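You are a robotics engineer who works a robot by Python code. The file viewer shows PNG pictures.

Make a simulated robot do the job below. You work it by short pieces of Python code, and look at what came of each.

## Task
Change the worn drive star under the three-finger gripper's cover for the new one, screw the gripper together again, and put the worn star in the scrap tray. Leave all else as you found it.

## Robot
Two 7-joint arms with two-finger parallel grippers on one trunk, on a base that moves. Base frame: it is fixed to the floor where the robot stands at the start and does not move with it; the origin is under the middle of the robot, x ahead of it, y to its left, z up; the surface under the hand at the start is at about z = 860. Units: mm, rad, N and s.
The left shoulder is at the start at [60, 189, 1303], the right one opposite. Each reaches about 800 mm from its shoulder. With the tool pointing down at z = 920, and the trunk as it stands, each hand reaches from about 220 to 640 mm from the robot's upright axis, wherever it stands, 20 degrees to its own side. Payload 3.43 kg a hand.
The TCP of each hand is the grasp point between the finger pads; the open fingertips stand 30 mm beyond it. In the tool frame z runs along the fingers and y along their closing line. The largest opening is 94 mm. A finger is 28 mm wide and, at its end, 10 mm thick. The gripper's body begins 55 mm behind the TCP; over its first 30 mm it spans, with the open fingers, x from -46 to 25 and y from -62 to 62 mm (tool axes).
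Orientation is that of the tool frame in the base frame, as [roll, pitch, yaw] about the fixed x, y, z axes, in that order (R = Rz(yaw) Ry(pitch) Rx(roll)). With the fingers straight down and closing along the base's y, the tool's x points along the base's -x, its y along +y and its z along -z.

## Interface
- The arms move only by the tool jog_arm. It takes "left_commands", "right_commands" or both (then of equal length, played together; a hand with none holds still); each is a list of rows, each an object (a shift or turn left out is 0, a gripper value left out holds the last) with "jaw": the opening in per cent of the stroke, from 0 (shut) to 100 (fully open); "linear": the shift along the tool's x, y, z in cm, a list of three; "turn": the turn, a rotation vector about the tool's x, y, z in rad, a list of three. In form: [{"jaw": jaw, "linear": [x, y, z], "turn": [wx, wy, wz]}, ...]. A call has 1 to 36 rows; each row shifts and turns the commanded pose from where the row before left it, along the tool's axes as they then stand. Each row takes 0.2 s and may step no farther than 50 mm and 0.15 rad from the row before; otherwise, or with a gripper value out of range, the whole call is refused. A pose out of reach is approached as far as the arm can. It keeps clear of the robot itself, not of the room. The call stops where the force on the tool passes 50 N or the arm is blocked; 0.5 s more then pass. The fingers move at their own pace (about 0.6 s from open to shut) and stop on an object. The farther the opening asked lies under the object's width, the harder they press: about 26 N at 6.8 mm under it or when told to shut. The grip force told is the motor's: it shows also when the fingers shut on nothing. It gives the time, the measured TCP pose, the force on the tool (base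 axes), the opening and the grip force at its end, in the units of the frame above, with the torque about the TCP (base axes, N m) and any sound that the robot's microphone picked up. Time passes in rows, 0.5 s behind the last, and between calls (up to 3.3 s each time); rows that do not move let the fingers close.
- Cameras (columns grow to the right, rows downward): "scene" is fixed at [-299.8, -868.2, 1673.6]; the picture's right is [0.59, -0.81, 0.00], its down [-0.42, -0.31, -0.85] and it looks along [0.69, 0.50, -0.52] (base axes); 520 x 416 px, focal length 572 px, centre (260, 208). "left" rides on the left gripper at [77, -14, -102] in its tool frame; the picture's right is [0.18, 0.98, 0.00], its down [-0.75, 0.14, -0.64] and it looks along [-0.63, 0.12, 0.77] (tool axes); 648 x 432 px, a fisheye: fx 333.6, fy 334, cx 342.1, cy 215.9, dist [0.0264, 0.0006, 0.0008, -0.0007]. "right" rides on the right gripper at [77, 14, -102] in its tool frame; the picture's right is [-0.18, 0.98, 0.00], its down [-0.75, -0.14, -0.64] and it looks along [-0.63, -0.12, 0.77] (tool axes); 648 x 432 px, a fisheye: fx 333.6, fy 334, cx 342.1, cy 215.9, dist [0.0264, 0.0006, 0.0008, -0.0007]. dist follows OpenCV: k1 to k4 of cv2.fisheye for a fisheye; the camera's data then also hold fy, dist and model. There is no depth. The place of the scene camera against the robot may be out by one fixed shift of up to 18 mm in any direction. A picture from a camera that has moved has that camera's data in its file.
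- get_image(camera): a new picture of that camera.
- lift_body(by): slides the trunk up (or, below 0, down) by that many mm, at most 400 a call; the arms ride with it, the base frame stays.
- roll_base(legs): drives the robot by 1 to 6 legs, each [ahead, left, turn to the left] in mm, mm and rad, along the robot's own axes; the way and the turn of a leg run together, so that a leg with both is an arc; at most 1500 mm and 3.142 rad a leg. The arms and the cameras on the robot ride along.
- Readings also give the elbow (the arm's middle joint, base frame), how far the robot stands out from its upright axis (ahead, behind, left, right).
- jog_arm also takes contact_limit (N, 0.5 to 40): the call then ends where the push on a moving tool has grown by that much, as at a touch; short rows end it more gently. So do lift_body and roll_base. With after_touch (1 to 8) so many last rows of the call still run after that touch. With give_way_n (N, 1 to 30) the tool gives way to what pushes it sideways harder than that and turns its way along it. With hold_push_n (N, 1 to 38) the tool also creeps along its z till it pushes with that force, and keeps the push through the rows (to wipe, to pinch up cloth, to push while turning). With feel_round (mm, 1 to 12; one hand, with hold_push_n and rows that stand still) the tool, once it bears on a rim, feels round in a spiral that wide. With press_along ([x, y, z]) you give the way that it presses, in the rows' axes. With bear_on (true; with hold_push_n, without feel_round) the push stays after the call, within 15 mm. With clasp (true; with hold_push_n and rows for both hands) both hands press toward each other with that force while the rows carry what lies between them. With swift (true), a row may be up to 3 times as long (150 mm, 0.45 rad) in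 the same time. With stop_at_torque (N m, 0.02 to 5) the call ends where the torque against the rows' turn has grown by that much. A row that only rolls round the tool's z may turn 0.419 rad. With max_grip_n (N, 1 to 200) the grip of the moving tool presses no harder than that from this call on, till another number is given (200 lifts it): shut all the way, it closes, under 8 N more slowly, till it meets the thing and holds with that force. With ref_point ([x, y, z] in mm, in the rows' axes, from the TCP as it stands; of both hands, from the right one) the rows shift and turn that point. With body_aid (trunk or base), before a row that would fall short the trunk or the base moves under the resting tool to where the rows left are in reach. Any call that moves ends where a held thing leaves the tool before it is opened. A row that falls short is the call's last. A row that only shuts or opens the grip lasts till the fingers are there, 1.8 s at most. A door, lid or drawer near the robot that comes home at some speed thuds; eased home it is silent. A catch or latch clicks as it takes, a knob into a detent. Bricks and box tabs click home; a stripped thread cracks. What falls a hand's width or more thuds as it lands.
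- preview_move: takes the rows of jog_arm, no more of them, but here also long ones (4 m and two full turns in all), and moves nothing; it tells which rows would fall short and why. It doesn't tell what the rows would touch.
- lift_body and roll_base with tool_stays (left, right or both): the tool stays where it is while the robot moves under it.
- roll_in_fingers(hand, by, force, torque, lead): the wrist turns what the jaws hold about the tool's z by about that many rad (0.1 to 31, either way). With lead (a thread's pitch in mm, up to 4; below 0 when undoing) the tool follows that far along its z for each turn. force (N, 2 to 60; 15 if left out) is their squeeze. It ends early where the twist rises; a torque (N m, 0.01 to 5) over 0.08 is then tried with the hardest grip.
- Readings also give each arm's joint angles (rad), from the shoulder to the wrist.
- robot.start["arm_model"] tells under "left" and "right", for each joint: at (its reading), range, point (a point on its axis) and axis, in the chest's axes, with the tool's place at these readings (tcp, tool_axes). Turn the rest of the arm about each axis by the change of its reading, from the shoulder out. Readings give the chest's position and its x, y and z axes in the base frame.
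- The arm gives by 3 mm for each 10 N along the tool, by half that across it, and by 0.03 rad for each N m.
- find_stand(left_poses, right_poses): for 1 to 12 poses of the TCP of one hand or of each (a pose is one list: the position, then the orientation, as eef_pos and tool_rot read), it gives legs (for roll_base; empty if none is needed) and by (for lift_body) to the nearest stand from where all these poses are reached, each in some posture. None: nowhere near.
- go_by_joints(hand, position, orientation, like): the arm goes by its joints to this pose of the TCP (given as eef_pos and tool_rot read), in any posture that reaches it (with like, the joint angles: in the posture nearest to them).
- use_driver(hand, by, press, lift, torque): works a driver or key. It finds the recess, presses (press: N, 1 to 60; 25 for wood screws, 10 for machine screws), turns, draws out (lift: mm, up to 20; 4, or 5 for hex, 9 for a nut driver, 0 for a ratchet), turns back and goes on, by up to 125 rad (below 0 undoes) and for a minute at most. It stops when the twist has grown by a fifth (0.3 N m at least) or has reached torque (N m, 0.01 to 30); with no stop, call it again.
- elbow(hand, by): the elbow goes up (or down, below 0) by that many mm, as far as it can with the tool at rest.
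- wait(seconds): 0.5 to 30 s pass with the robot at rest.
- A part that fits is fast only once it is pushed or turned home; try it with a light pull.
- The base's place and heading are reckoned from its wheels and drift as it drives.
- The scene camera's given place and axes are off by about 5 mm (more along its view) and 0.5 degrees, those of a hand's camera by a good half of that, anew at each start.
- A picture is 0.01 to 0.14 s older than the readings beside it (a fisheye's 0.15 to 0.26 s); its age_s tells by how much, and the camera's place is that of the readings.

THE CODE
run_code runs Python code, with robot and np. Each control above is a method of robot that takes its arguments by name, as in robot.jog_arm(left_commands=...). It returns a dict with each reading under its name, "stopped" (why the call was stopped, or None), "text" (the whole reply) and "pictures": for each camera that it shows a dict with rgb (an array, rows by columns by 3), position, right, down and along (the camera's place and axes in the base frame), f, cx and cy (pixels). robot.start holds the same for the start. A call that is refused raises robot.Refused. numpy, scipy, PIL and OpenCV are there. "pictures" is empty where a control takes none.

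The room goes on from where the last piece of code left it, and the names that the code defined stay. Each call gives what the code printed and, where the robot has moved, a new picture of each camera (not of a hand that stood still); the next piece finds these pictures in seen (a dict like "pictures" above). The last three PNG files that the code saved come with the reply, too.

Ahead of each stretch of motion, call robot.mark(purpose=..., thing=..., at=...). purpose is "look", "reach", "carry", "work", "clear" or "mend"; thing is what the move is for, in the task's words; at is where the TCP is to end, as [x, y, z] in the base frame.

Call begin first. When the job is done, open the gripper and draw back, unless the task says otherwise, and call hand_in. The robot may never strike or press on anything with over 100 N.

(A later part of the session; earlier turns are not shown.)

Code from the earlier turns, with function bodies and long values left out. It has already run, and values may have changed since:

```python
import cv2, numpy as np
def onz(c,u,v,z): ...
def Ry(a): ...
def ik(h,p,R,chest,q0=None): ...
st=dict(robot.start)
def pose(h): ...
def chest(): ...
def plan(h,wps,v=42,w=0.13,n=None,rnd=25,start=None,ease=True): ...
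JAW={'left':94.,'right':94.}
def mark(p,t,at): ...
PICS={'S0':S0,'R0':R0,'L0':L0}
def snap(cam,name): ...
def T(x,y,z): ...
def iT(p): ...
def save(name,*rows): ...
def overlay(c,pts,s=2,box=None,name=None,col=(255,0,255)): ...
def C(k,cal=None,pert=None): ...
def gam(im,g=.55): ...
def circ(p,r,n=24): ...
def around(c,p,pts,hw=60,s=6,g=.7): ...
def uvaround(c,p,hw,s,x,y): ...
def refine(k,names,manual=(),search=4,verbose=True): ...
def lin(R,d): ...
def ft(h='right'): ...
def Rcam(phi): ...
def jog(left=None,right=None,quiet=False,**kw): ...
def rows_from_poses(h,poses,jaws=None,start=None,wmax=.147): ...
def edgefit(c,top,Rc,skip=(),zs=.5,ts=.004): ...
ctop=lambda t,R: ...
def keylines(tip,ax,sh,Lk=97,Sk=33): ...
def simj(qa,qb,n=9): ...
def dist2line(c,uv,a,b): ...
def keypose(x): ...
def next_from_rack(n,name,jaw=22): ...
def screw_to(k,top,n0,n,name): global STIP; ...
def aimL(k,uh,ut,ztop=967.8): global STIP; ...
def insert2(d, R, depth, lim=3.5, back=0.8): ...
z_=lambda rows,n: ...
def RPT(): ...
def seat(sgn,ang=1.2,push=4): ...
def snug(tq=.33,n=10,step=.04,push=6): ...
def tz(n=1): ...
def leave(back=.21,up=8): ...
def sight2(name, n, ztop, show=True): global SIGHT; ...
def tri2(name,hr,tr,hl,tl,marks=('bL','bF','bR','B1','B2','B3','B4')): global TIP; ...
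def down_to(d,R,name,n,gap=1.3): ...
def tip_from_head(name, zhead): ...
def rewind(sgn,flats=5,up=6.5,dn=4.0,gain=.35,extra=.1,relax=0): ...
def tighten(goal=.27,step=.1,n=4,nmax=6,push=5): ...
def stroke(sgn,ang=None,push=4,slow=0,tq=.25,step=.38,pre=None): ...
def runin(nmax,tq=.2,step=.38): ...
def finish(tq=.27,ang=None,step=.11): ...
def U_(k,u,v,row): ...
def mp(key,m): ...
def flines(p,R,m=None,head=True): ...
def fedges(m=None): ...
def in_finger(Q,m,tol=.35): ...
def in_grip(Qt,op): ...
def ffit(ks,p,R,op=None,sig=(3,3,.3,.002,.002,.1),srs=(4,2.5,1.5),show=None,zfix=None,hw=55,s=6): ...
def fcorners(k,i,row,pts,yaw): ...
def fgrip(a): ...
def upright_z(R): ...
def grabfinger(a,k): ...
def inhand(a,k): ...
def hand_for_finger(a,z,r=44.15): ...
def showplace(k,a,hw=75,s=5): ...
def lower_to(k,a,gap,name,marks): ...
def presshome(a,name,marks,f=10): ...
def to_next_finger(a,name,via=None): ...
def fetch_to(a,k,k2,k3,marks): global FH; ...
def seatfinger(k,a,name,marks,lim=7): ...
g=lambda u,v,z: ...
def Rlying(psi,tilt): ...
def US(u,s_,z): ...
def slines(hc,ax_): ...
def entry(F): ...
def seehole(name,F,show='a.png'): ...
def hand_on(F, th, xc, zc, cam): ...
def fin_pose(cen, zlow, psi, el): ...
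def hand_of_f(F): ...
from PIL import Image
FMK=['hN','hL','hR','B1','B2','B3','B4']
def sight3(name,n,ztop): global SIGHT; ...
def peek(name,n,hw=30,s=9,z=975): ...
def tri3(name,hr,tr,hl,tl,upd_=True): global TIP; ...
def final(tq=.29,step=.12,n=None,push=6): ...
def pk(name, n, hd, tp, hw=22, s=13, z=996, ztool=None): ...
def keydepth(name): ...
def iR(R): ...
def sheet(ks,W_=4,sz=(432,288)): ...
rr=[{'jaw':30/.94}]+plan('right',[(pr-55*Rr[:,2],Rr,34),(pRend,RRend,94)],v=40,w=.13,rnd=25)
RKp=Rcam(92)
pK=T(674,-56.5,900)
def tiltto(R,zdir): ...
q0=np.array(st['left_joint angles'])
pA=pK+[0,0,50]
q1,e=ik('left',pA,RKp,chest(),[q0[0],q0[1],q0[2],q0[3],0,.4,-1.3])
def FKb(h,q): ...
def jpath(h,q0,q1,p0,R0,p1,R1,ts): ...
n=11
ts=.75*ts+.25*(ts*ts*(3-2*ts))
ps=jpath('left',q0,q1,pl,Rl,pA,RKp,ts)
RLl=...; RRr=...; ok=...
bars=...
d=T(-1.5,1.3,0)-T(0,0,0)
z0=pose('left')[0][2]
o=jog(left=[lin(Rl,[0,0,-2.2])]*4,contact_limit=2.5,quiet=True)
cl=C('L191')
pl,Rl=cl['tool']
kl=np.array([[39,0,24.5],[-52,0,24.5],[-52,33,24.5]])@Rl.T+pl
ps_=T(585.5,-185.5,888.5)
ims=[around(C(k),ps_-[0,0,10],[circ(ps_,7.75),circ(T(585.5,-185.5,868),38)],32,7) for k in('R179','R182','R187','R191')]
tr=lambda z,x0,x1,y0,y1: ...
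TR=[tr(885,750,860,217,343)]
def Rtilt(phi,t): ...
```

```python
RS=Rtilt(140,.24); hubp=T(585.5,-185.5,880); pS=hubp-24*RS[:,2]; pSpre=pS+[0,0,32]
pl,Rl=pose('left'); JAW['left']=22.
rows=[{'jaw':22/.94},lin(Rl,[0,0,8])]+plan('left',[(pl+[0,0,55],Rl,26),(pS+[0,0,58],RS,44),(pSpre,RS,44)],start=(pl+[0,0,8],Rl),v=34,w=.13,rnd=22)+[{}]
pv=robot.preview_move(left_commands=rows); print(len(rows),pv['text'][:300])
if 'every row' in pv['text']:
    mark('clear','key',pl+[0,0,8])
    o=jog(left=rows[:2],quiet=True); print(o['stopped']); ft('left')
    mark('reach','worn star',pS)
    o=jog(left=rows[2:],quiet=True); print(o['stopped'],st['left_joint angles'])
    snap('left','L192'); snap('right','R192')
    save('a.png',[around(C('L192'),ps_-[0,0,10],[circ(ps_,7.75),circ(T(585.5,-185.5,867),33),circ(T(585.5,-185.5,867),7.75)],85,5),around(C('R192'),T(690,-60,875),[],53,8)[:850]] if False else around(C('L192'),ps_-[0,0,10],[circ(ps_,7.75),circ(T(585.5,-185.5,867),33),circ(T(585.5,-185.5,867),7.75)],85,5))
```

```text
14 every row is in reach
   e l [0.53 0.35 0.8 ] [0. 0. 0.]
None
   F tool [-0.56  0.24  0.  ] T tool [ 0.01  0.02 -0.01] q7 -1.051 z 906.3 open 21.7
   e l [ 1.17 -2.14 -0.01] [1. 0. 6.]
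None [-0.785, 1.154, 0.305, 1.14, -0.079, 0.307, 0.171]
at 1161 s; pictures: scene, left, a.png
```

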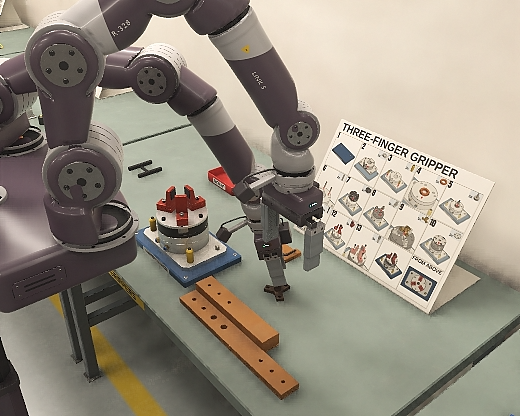

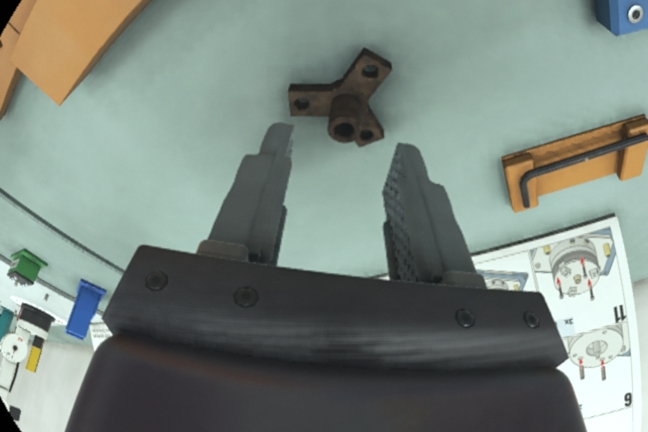

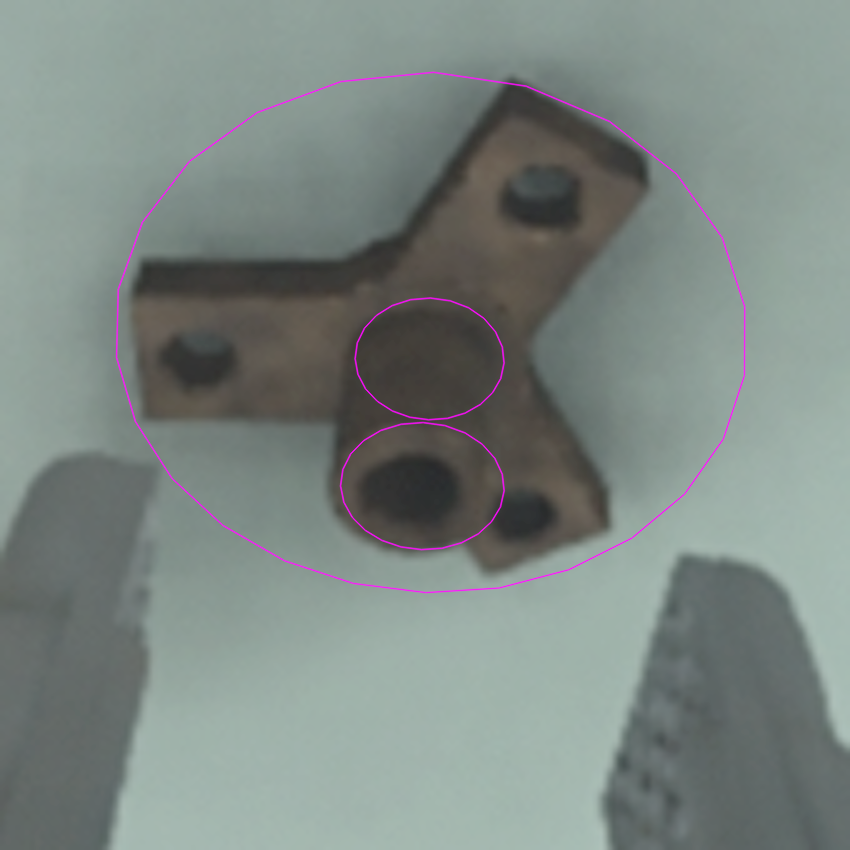

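```python
c=C('L192'); ph=onz(c,*uvaround(c,ps_-[0,0,10],85,5,409,489),888.5); print(iT(ph))
pl,Rl=c['tool']; pS=np.r_[ph[:2],880]-24*RS[:,2]; d=pS-pl; print(iT(d))
mark('reach','worn star',pS)
rows=[lin(Rl,[d[0],d[1],d[2]*.3]),dict(lin(Rl,[0,0,d[2]*.36]),jaw=36/.94),dict(lin(Rl,[0,0,d[2]*.22]),jaw=30/.94),dict(lin(Rl,[0,0,d[2]*.12]),jaw=25/.94),{},{'jaw':0},{},{}]
o=jog(left=rows,quiet=True); print(o['stopped'],st['left_finger_force']); ft('left')
snap('left','L193'); s=snap('scene','S193')
save('a.png',[gam(overlay(C('L193'),[],4,(250,50,450,230)),.6),np.array(Image.fromarray(s['rgb'][255:315,245:305]).resize((720,720),Image.LANCZOS))])
```

```text
[ 585.09 -186.66  888.5 ]
[ -1.67   1.15 -31.83]
   e l [ 1.81 -1.2   1.93] [2. 2. 2.]
None 25.9
   F tool [ 0.19  0.17 -0.25] T tool [-0.04  0.02  0.02] q7 0.182 z 905.4 open 15.3
at 1164 s; pictures: scene, left, a.png
```

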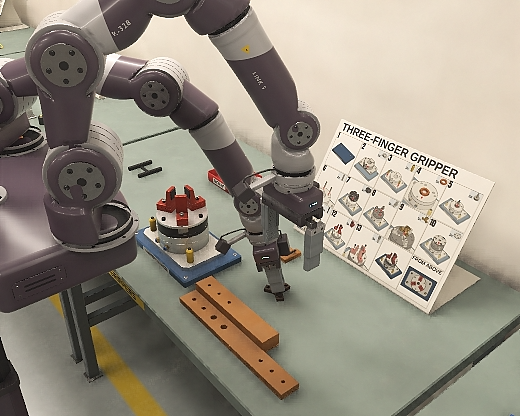

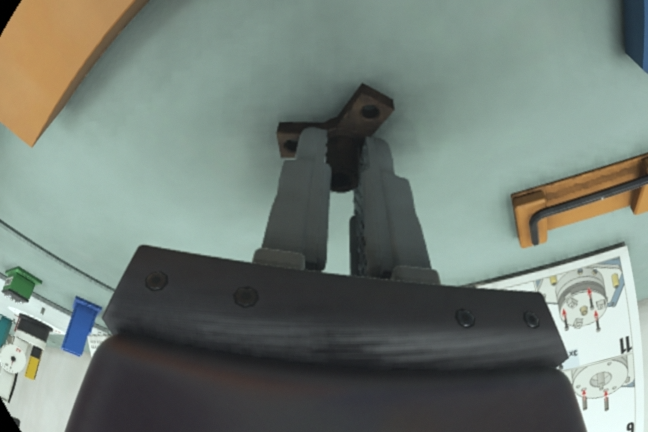

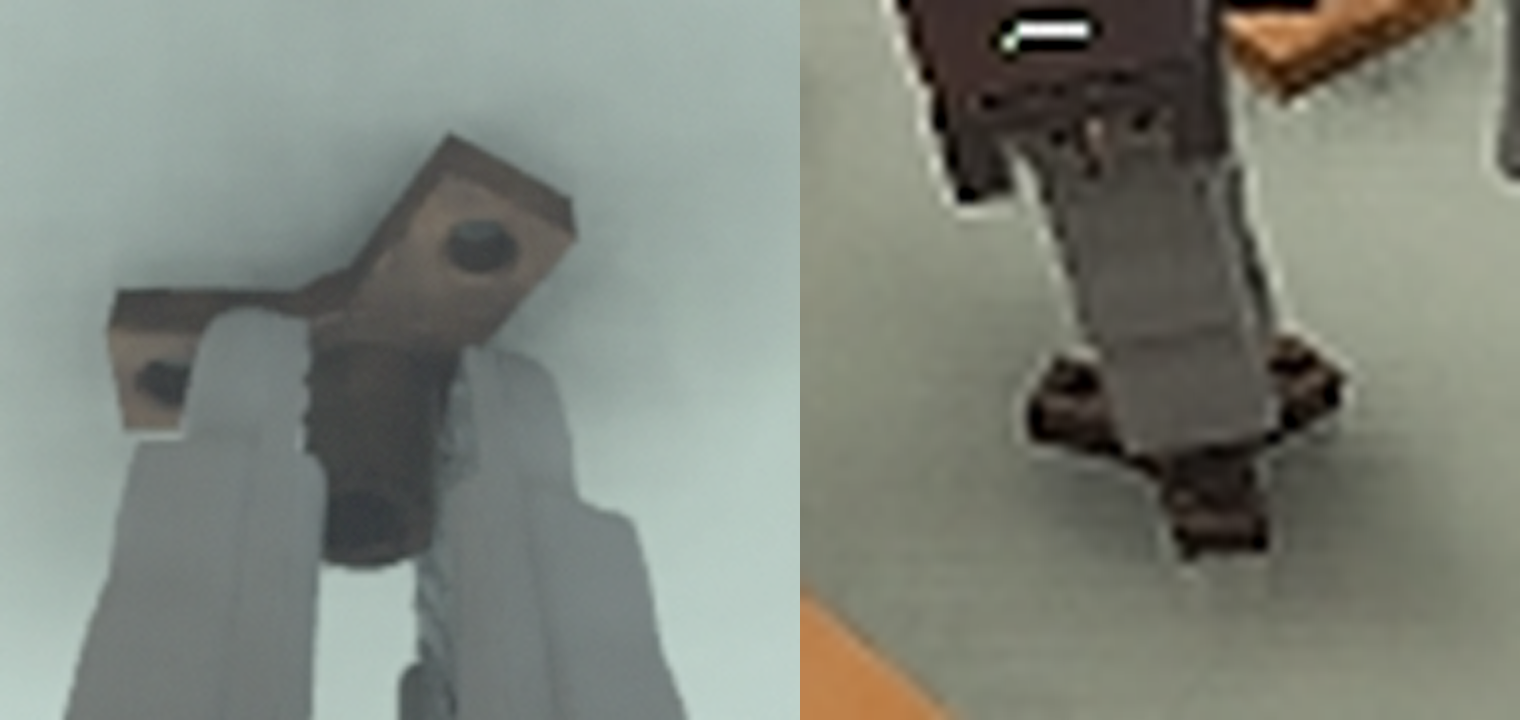

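```python
RT=Rtilt(189,.24); pT=T(807,271,862.5+20)-24*RT[:,2]+[0,0,2]; print(iT(pT))
pl,Rl=pose('left'); JAW['left']=0.
pre=[lin(Rl,[0,0,5]),lin(Rl,[0,0,12])]
wps=[(T(596,-168,985),Rl),(T(715,-10,1005),Rtilt(165,.24)),(np.r_[pT[:2],985],RT),(pT+[0,0,34],RT)]
rows=pre+plan('left',wps,start=(pl+[0,0,17],Rl),v=34,w=.13,rnd=45)+[{}]
pv=robot.preview_move(left_commands=rows+[lin(RT,[0,0,-38])]); print(len(rows),pv['text'][:300])
if 'every row' in pv['text']:
    mark('carry','worn star',pT)
    o=jog(left=rows,quiet=True); print(o['stopped'],st['left_joint angles'],st['left_opening']); ft('left')
    snap('left','L194'); c=C('L194'); pl,Rl=c['tool']; hb=pl+24*Rl[:,2]; print(iT(hb))
    save('a.png',gam(overlay(c,[tr(885,756,866,206,335),circ(np.r_[hb[:2],863],33),circ(np.r_[hb[:2],885],33)],2,(100,0,600,300)),.8))
```

```text
[801.37 270.11 907.81]
22 every row is in reach
   e l [ 0.51 -1.67  1.66] [-3.  4.  2.]
None [0.145, 1.436, 0.108, 0.733, -0.003, 0.625, 0.024] 15.3
   F tool [0.33 0.32 1.67] T tool [-0.   -0.02 -0.01] q7 0.024 z 940.9 open 15.3
[805.99 269.73 917.47]
at 1169 s; pictures: scene, left, a.png
```

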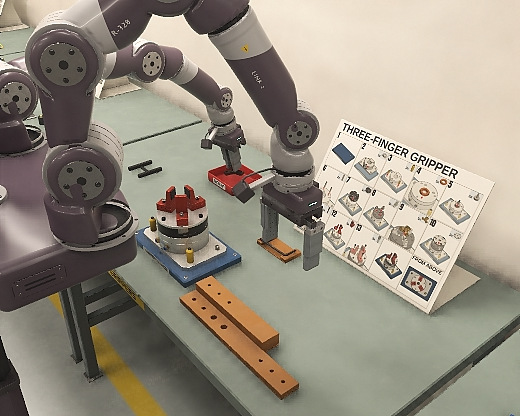

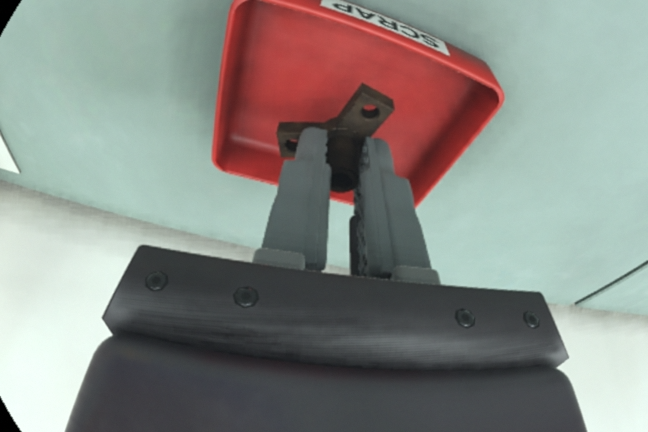

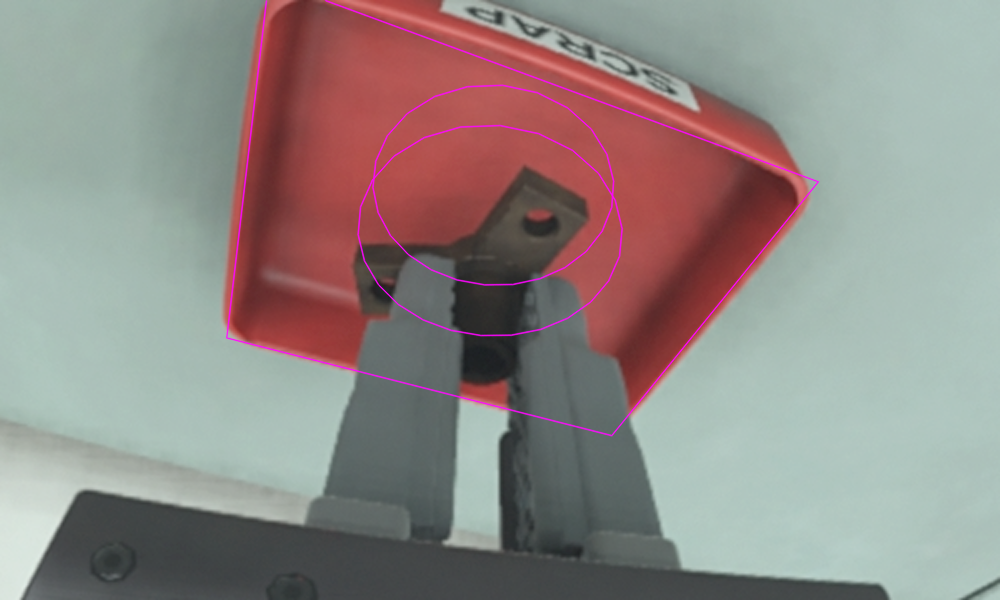

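```python
pl,Rl=pose('left')
o=jog(left=[lin(Rl,[2,0,-11]),lin(Rl,[1,0,-9]),lin(Rl,[0,0,-5])],quiet=True)
o=jog(left=[lin(Rl,[0,0,-3])]*5,contact_limit=3.5,quiet=True); print(o['stopped']); ft('left')
```

```text
e l [-0.27 -0.77  2.04] [-3.  4.  2.]
stopped in row 4 (left hand): the force on the tool changed by as much as was asked; the commanded pose now lies on the row's line, as far along as the tool got
   F tool [ 0.58 -0.31  1.71] T tool [0.   0.02 0.01] q7 0.017 z 908.2 open 15.3
at 1171 s; pictures: scene, left
```

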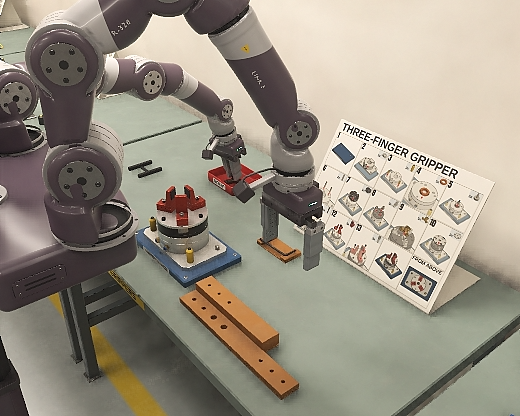

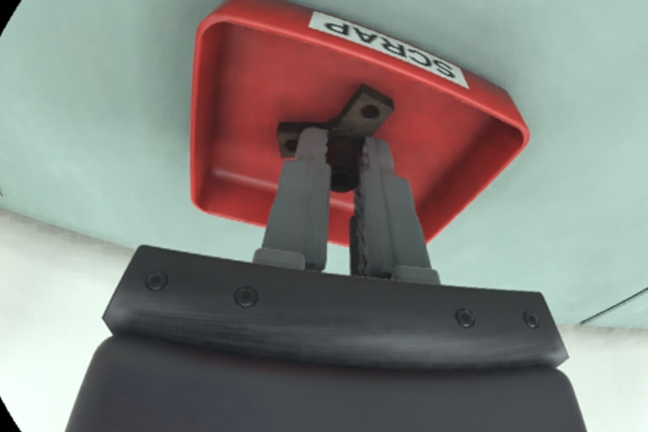

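```python
pl,Rl=pose('left'); pE,RE=C('L0')['tool']; print(iT(pE),iR(RE).round(2))
JAW['left']=36.
rows=[{'jaw':36/.94}]+plan('left',[(pl+[0,0,60]-T(10,0,0)+T(0,0,0),Rl,40),(T(640,290,1080),Rl,94),(pE,RE,94)],v=42,w=.13,rnd=30)+[{}]
pv=robot.preview_move(left_commands=rows); print(len(rows),pv['text'][:300])
if 'every row' in pv['text']:
    mark('clear','worn star',pE)
    o=jog(left=rows,quiet=True); print(o['stopped'],st['left_opening'],st['right_opening'])
    snap('left','L195'); snap('right','R195'); snap('scene','S195')
    up=lambda k,b,s:np.array(Image.fromarray(PICS[k]['rgb']).crop(b).resize(((b[2]-b[0])*s,(b[3]-b[1])*s),Image.LANCZOS))
    save('a.png',[up('S0',(120,110,340,300),4),up('S195',(120,110,340,300),4)])
    save('b.png',[up('L0',(0,0,260,200),3),up('L195',(0,0,260,200),3)])
```

```text
[ 429.81  306.55 1117.66] [[-0.96 -0.26 -0.  ]
 [-0.26  0.96 -0.  ]
 [ 0.   -0.   -1.  ]]
15 every row is in reach
   e l [-2.94 -3.08  0.24] [ 9. -4.  4.]
None 93.7 93.7
at 1175 s; pictures: scene, left, a.png, b.png
```

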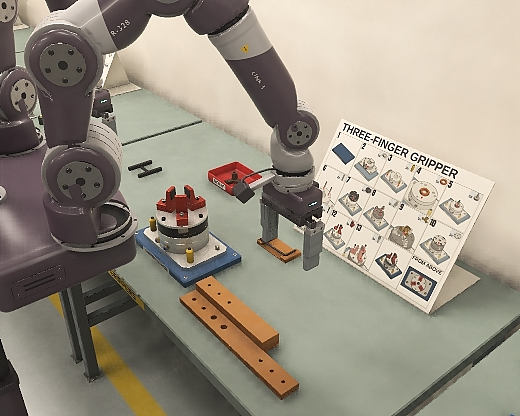

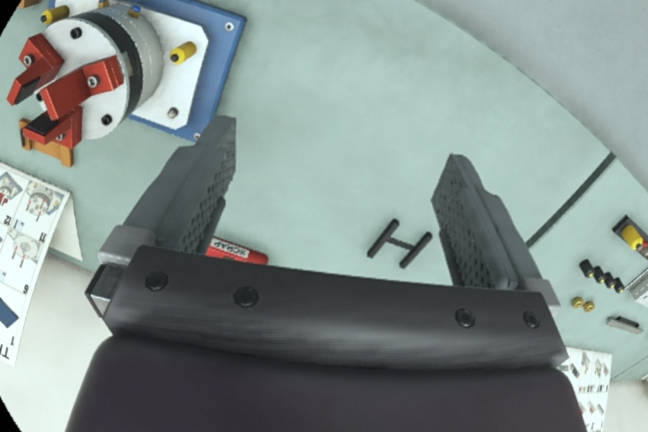

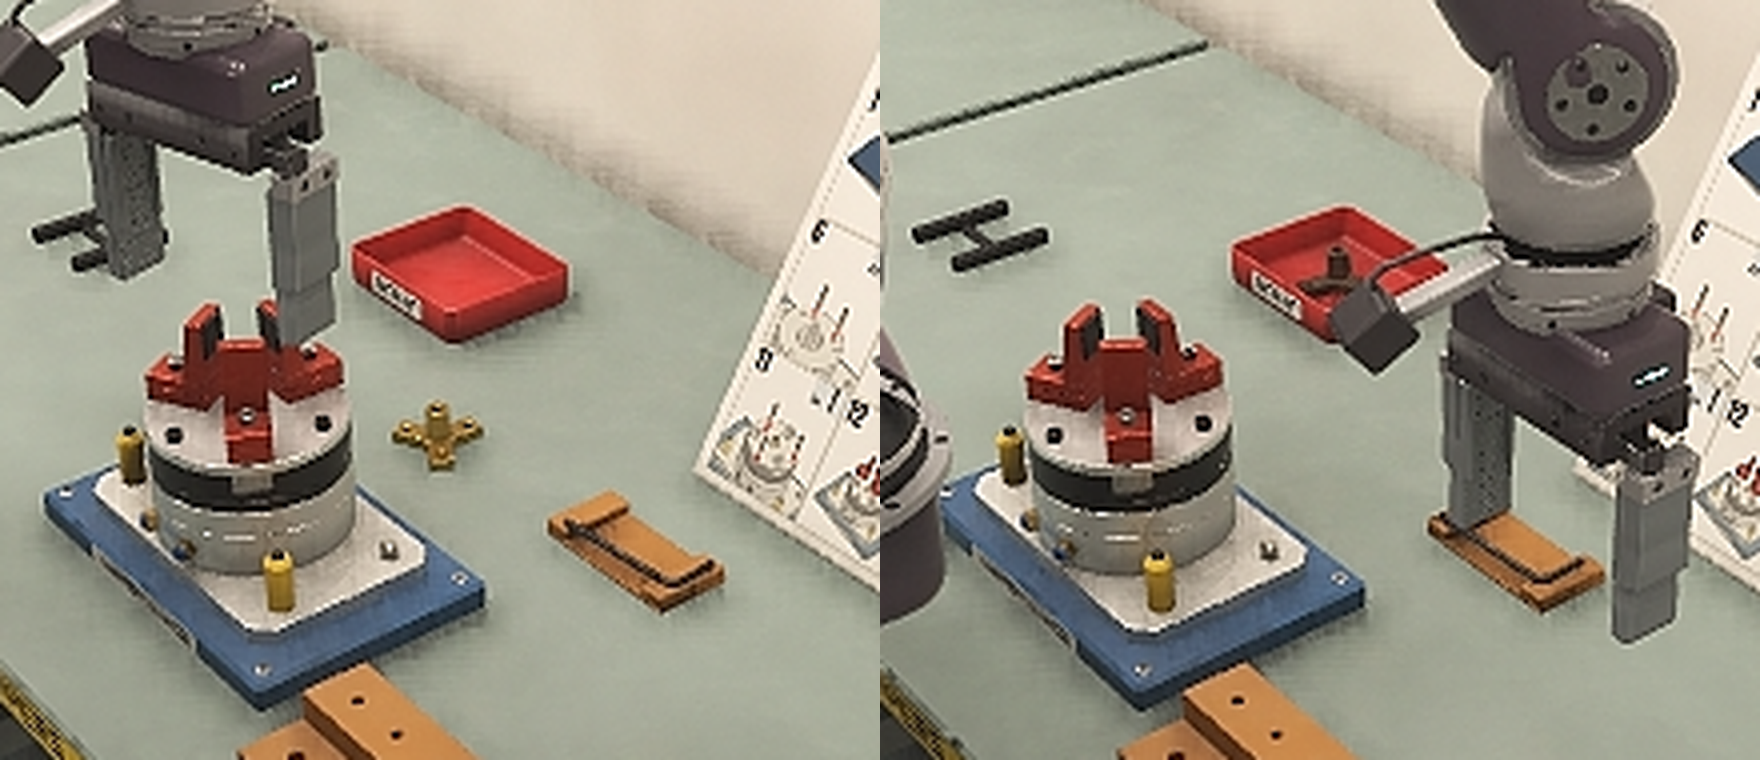

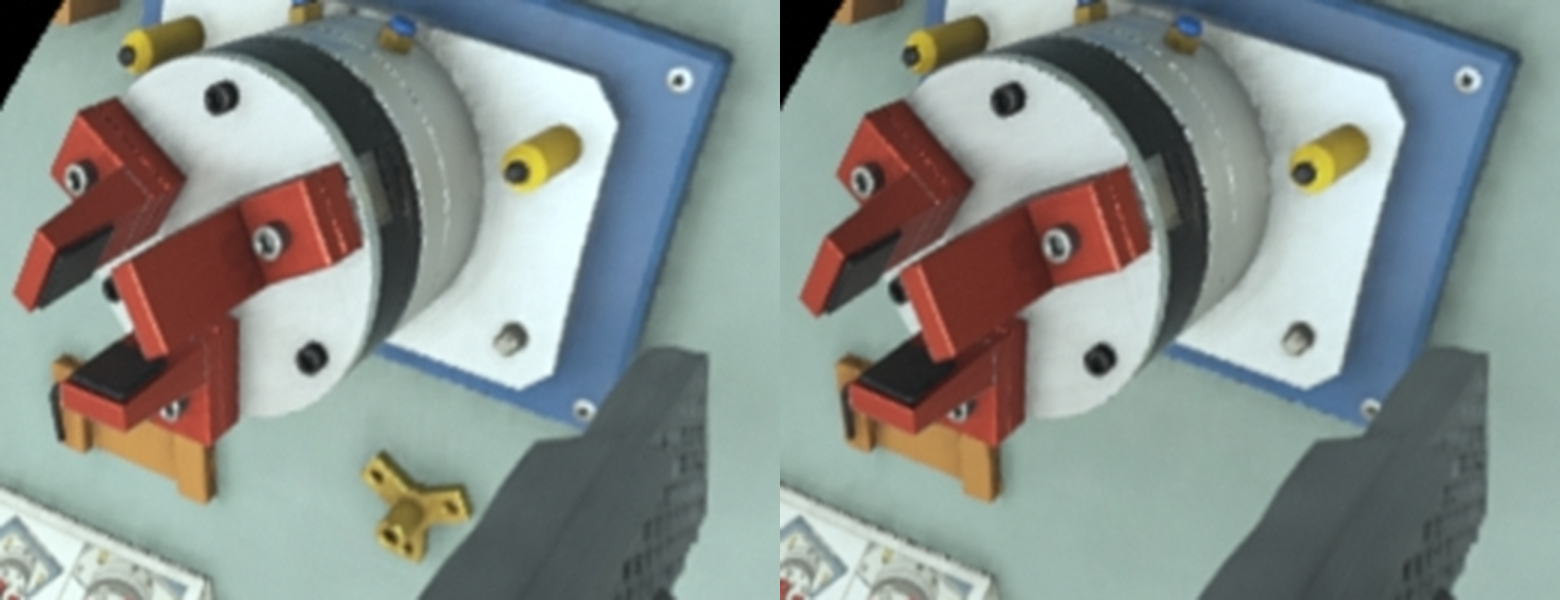

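```python
save('a.png',[up('S0',(100,90,520,416),2),up('S195',(100,90,520,416),2)])
Image.fromarray(PICS['R195']['rgb']).resize((1296,864),Image.LANCZOS).save('b.png')
print(st['left_opening'],st['right_opening'],iT(pose('left')[0]),iT(pose('right')[0]))
```

```text
93.7 93.7 [ 426.88  303.47 1117.9 ] [ 479.19 -337.56 1133.8 ]
at 1175 s; pictures: a.png, b.png
```

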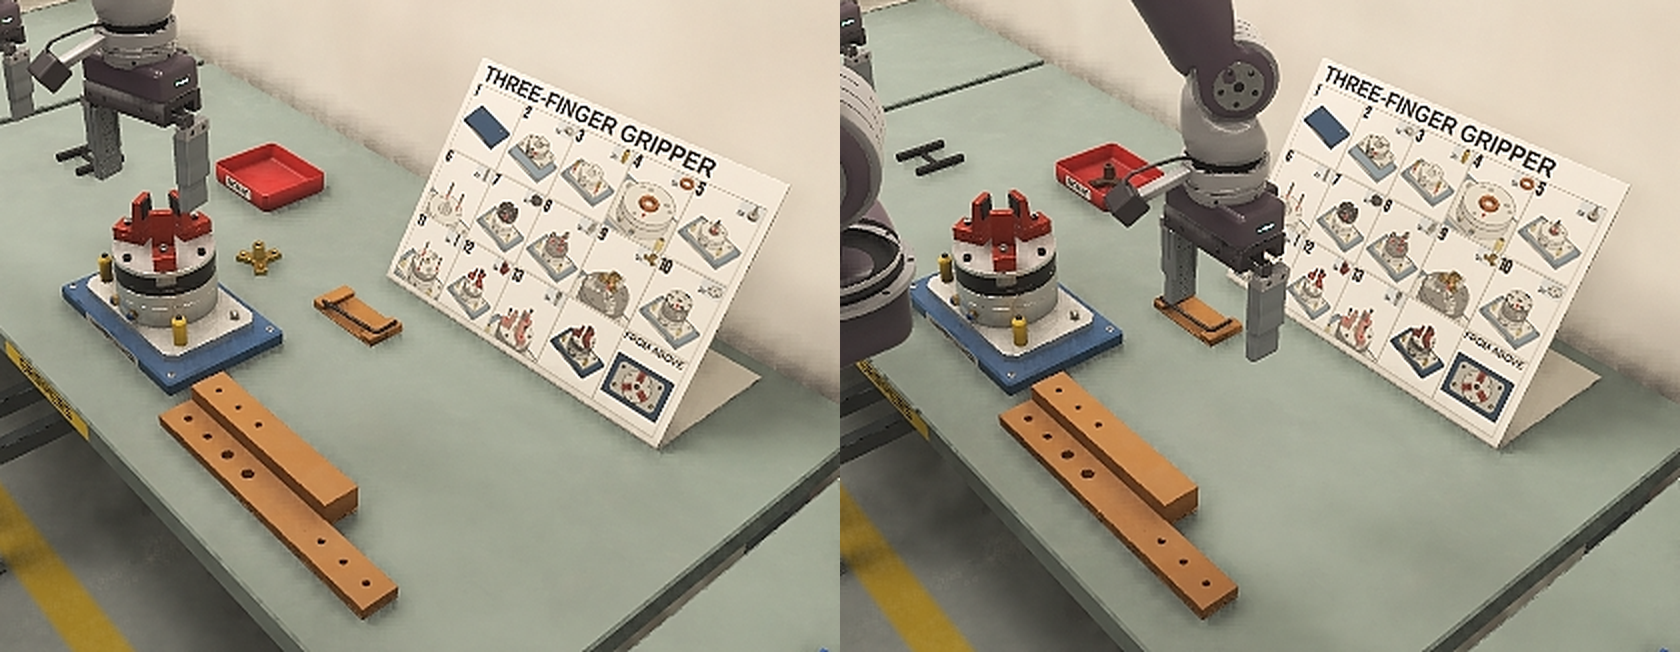

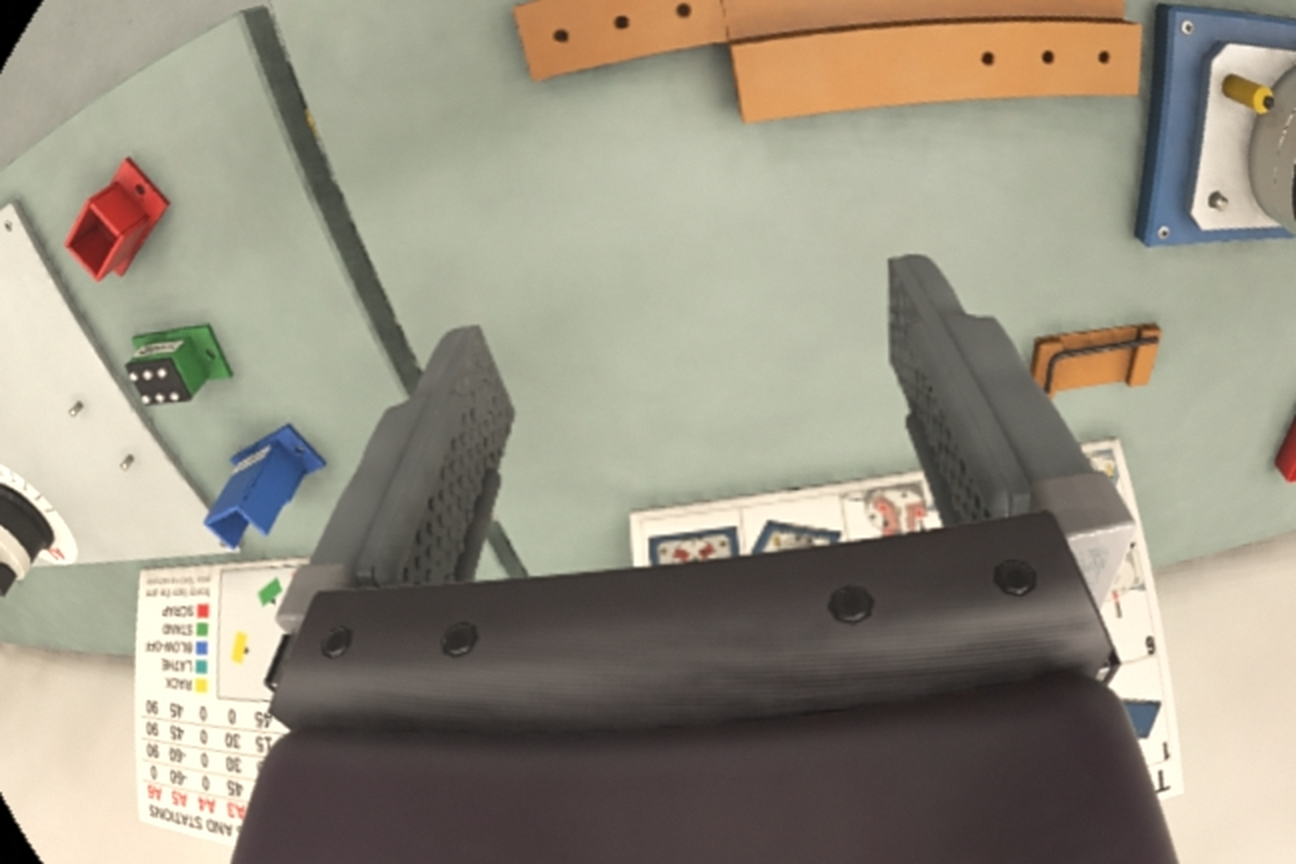

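Request:
hand_in()

```text
Handed in.
```

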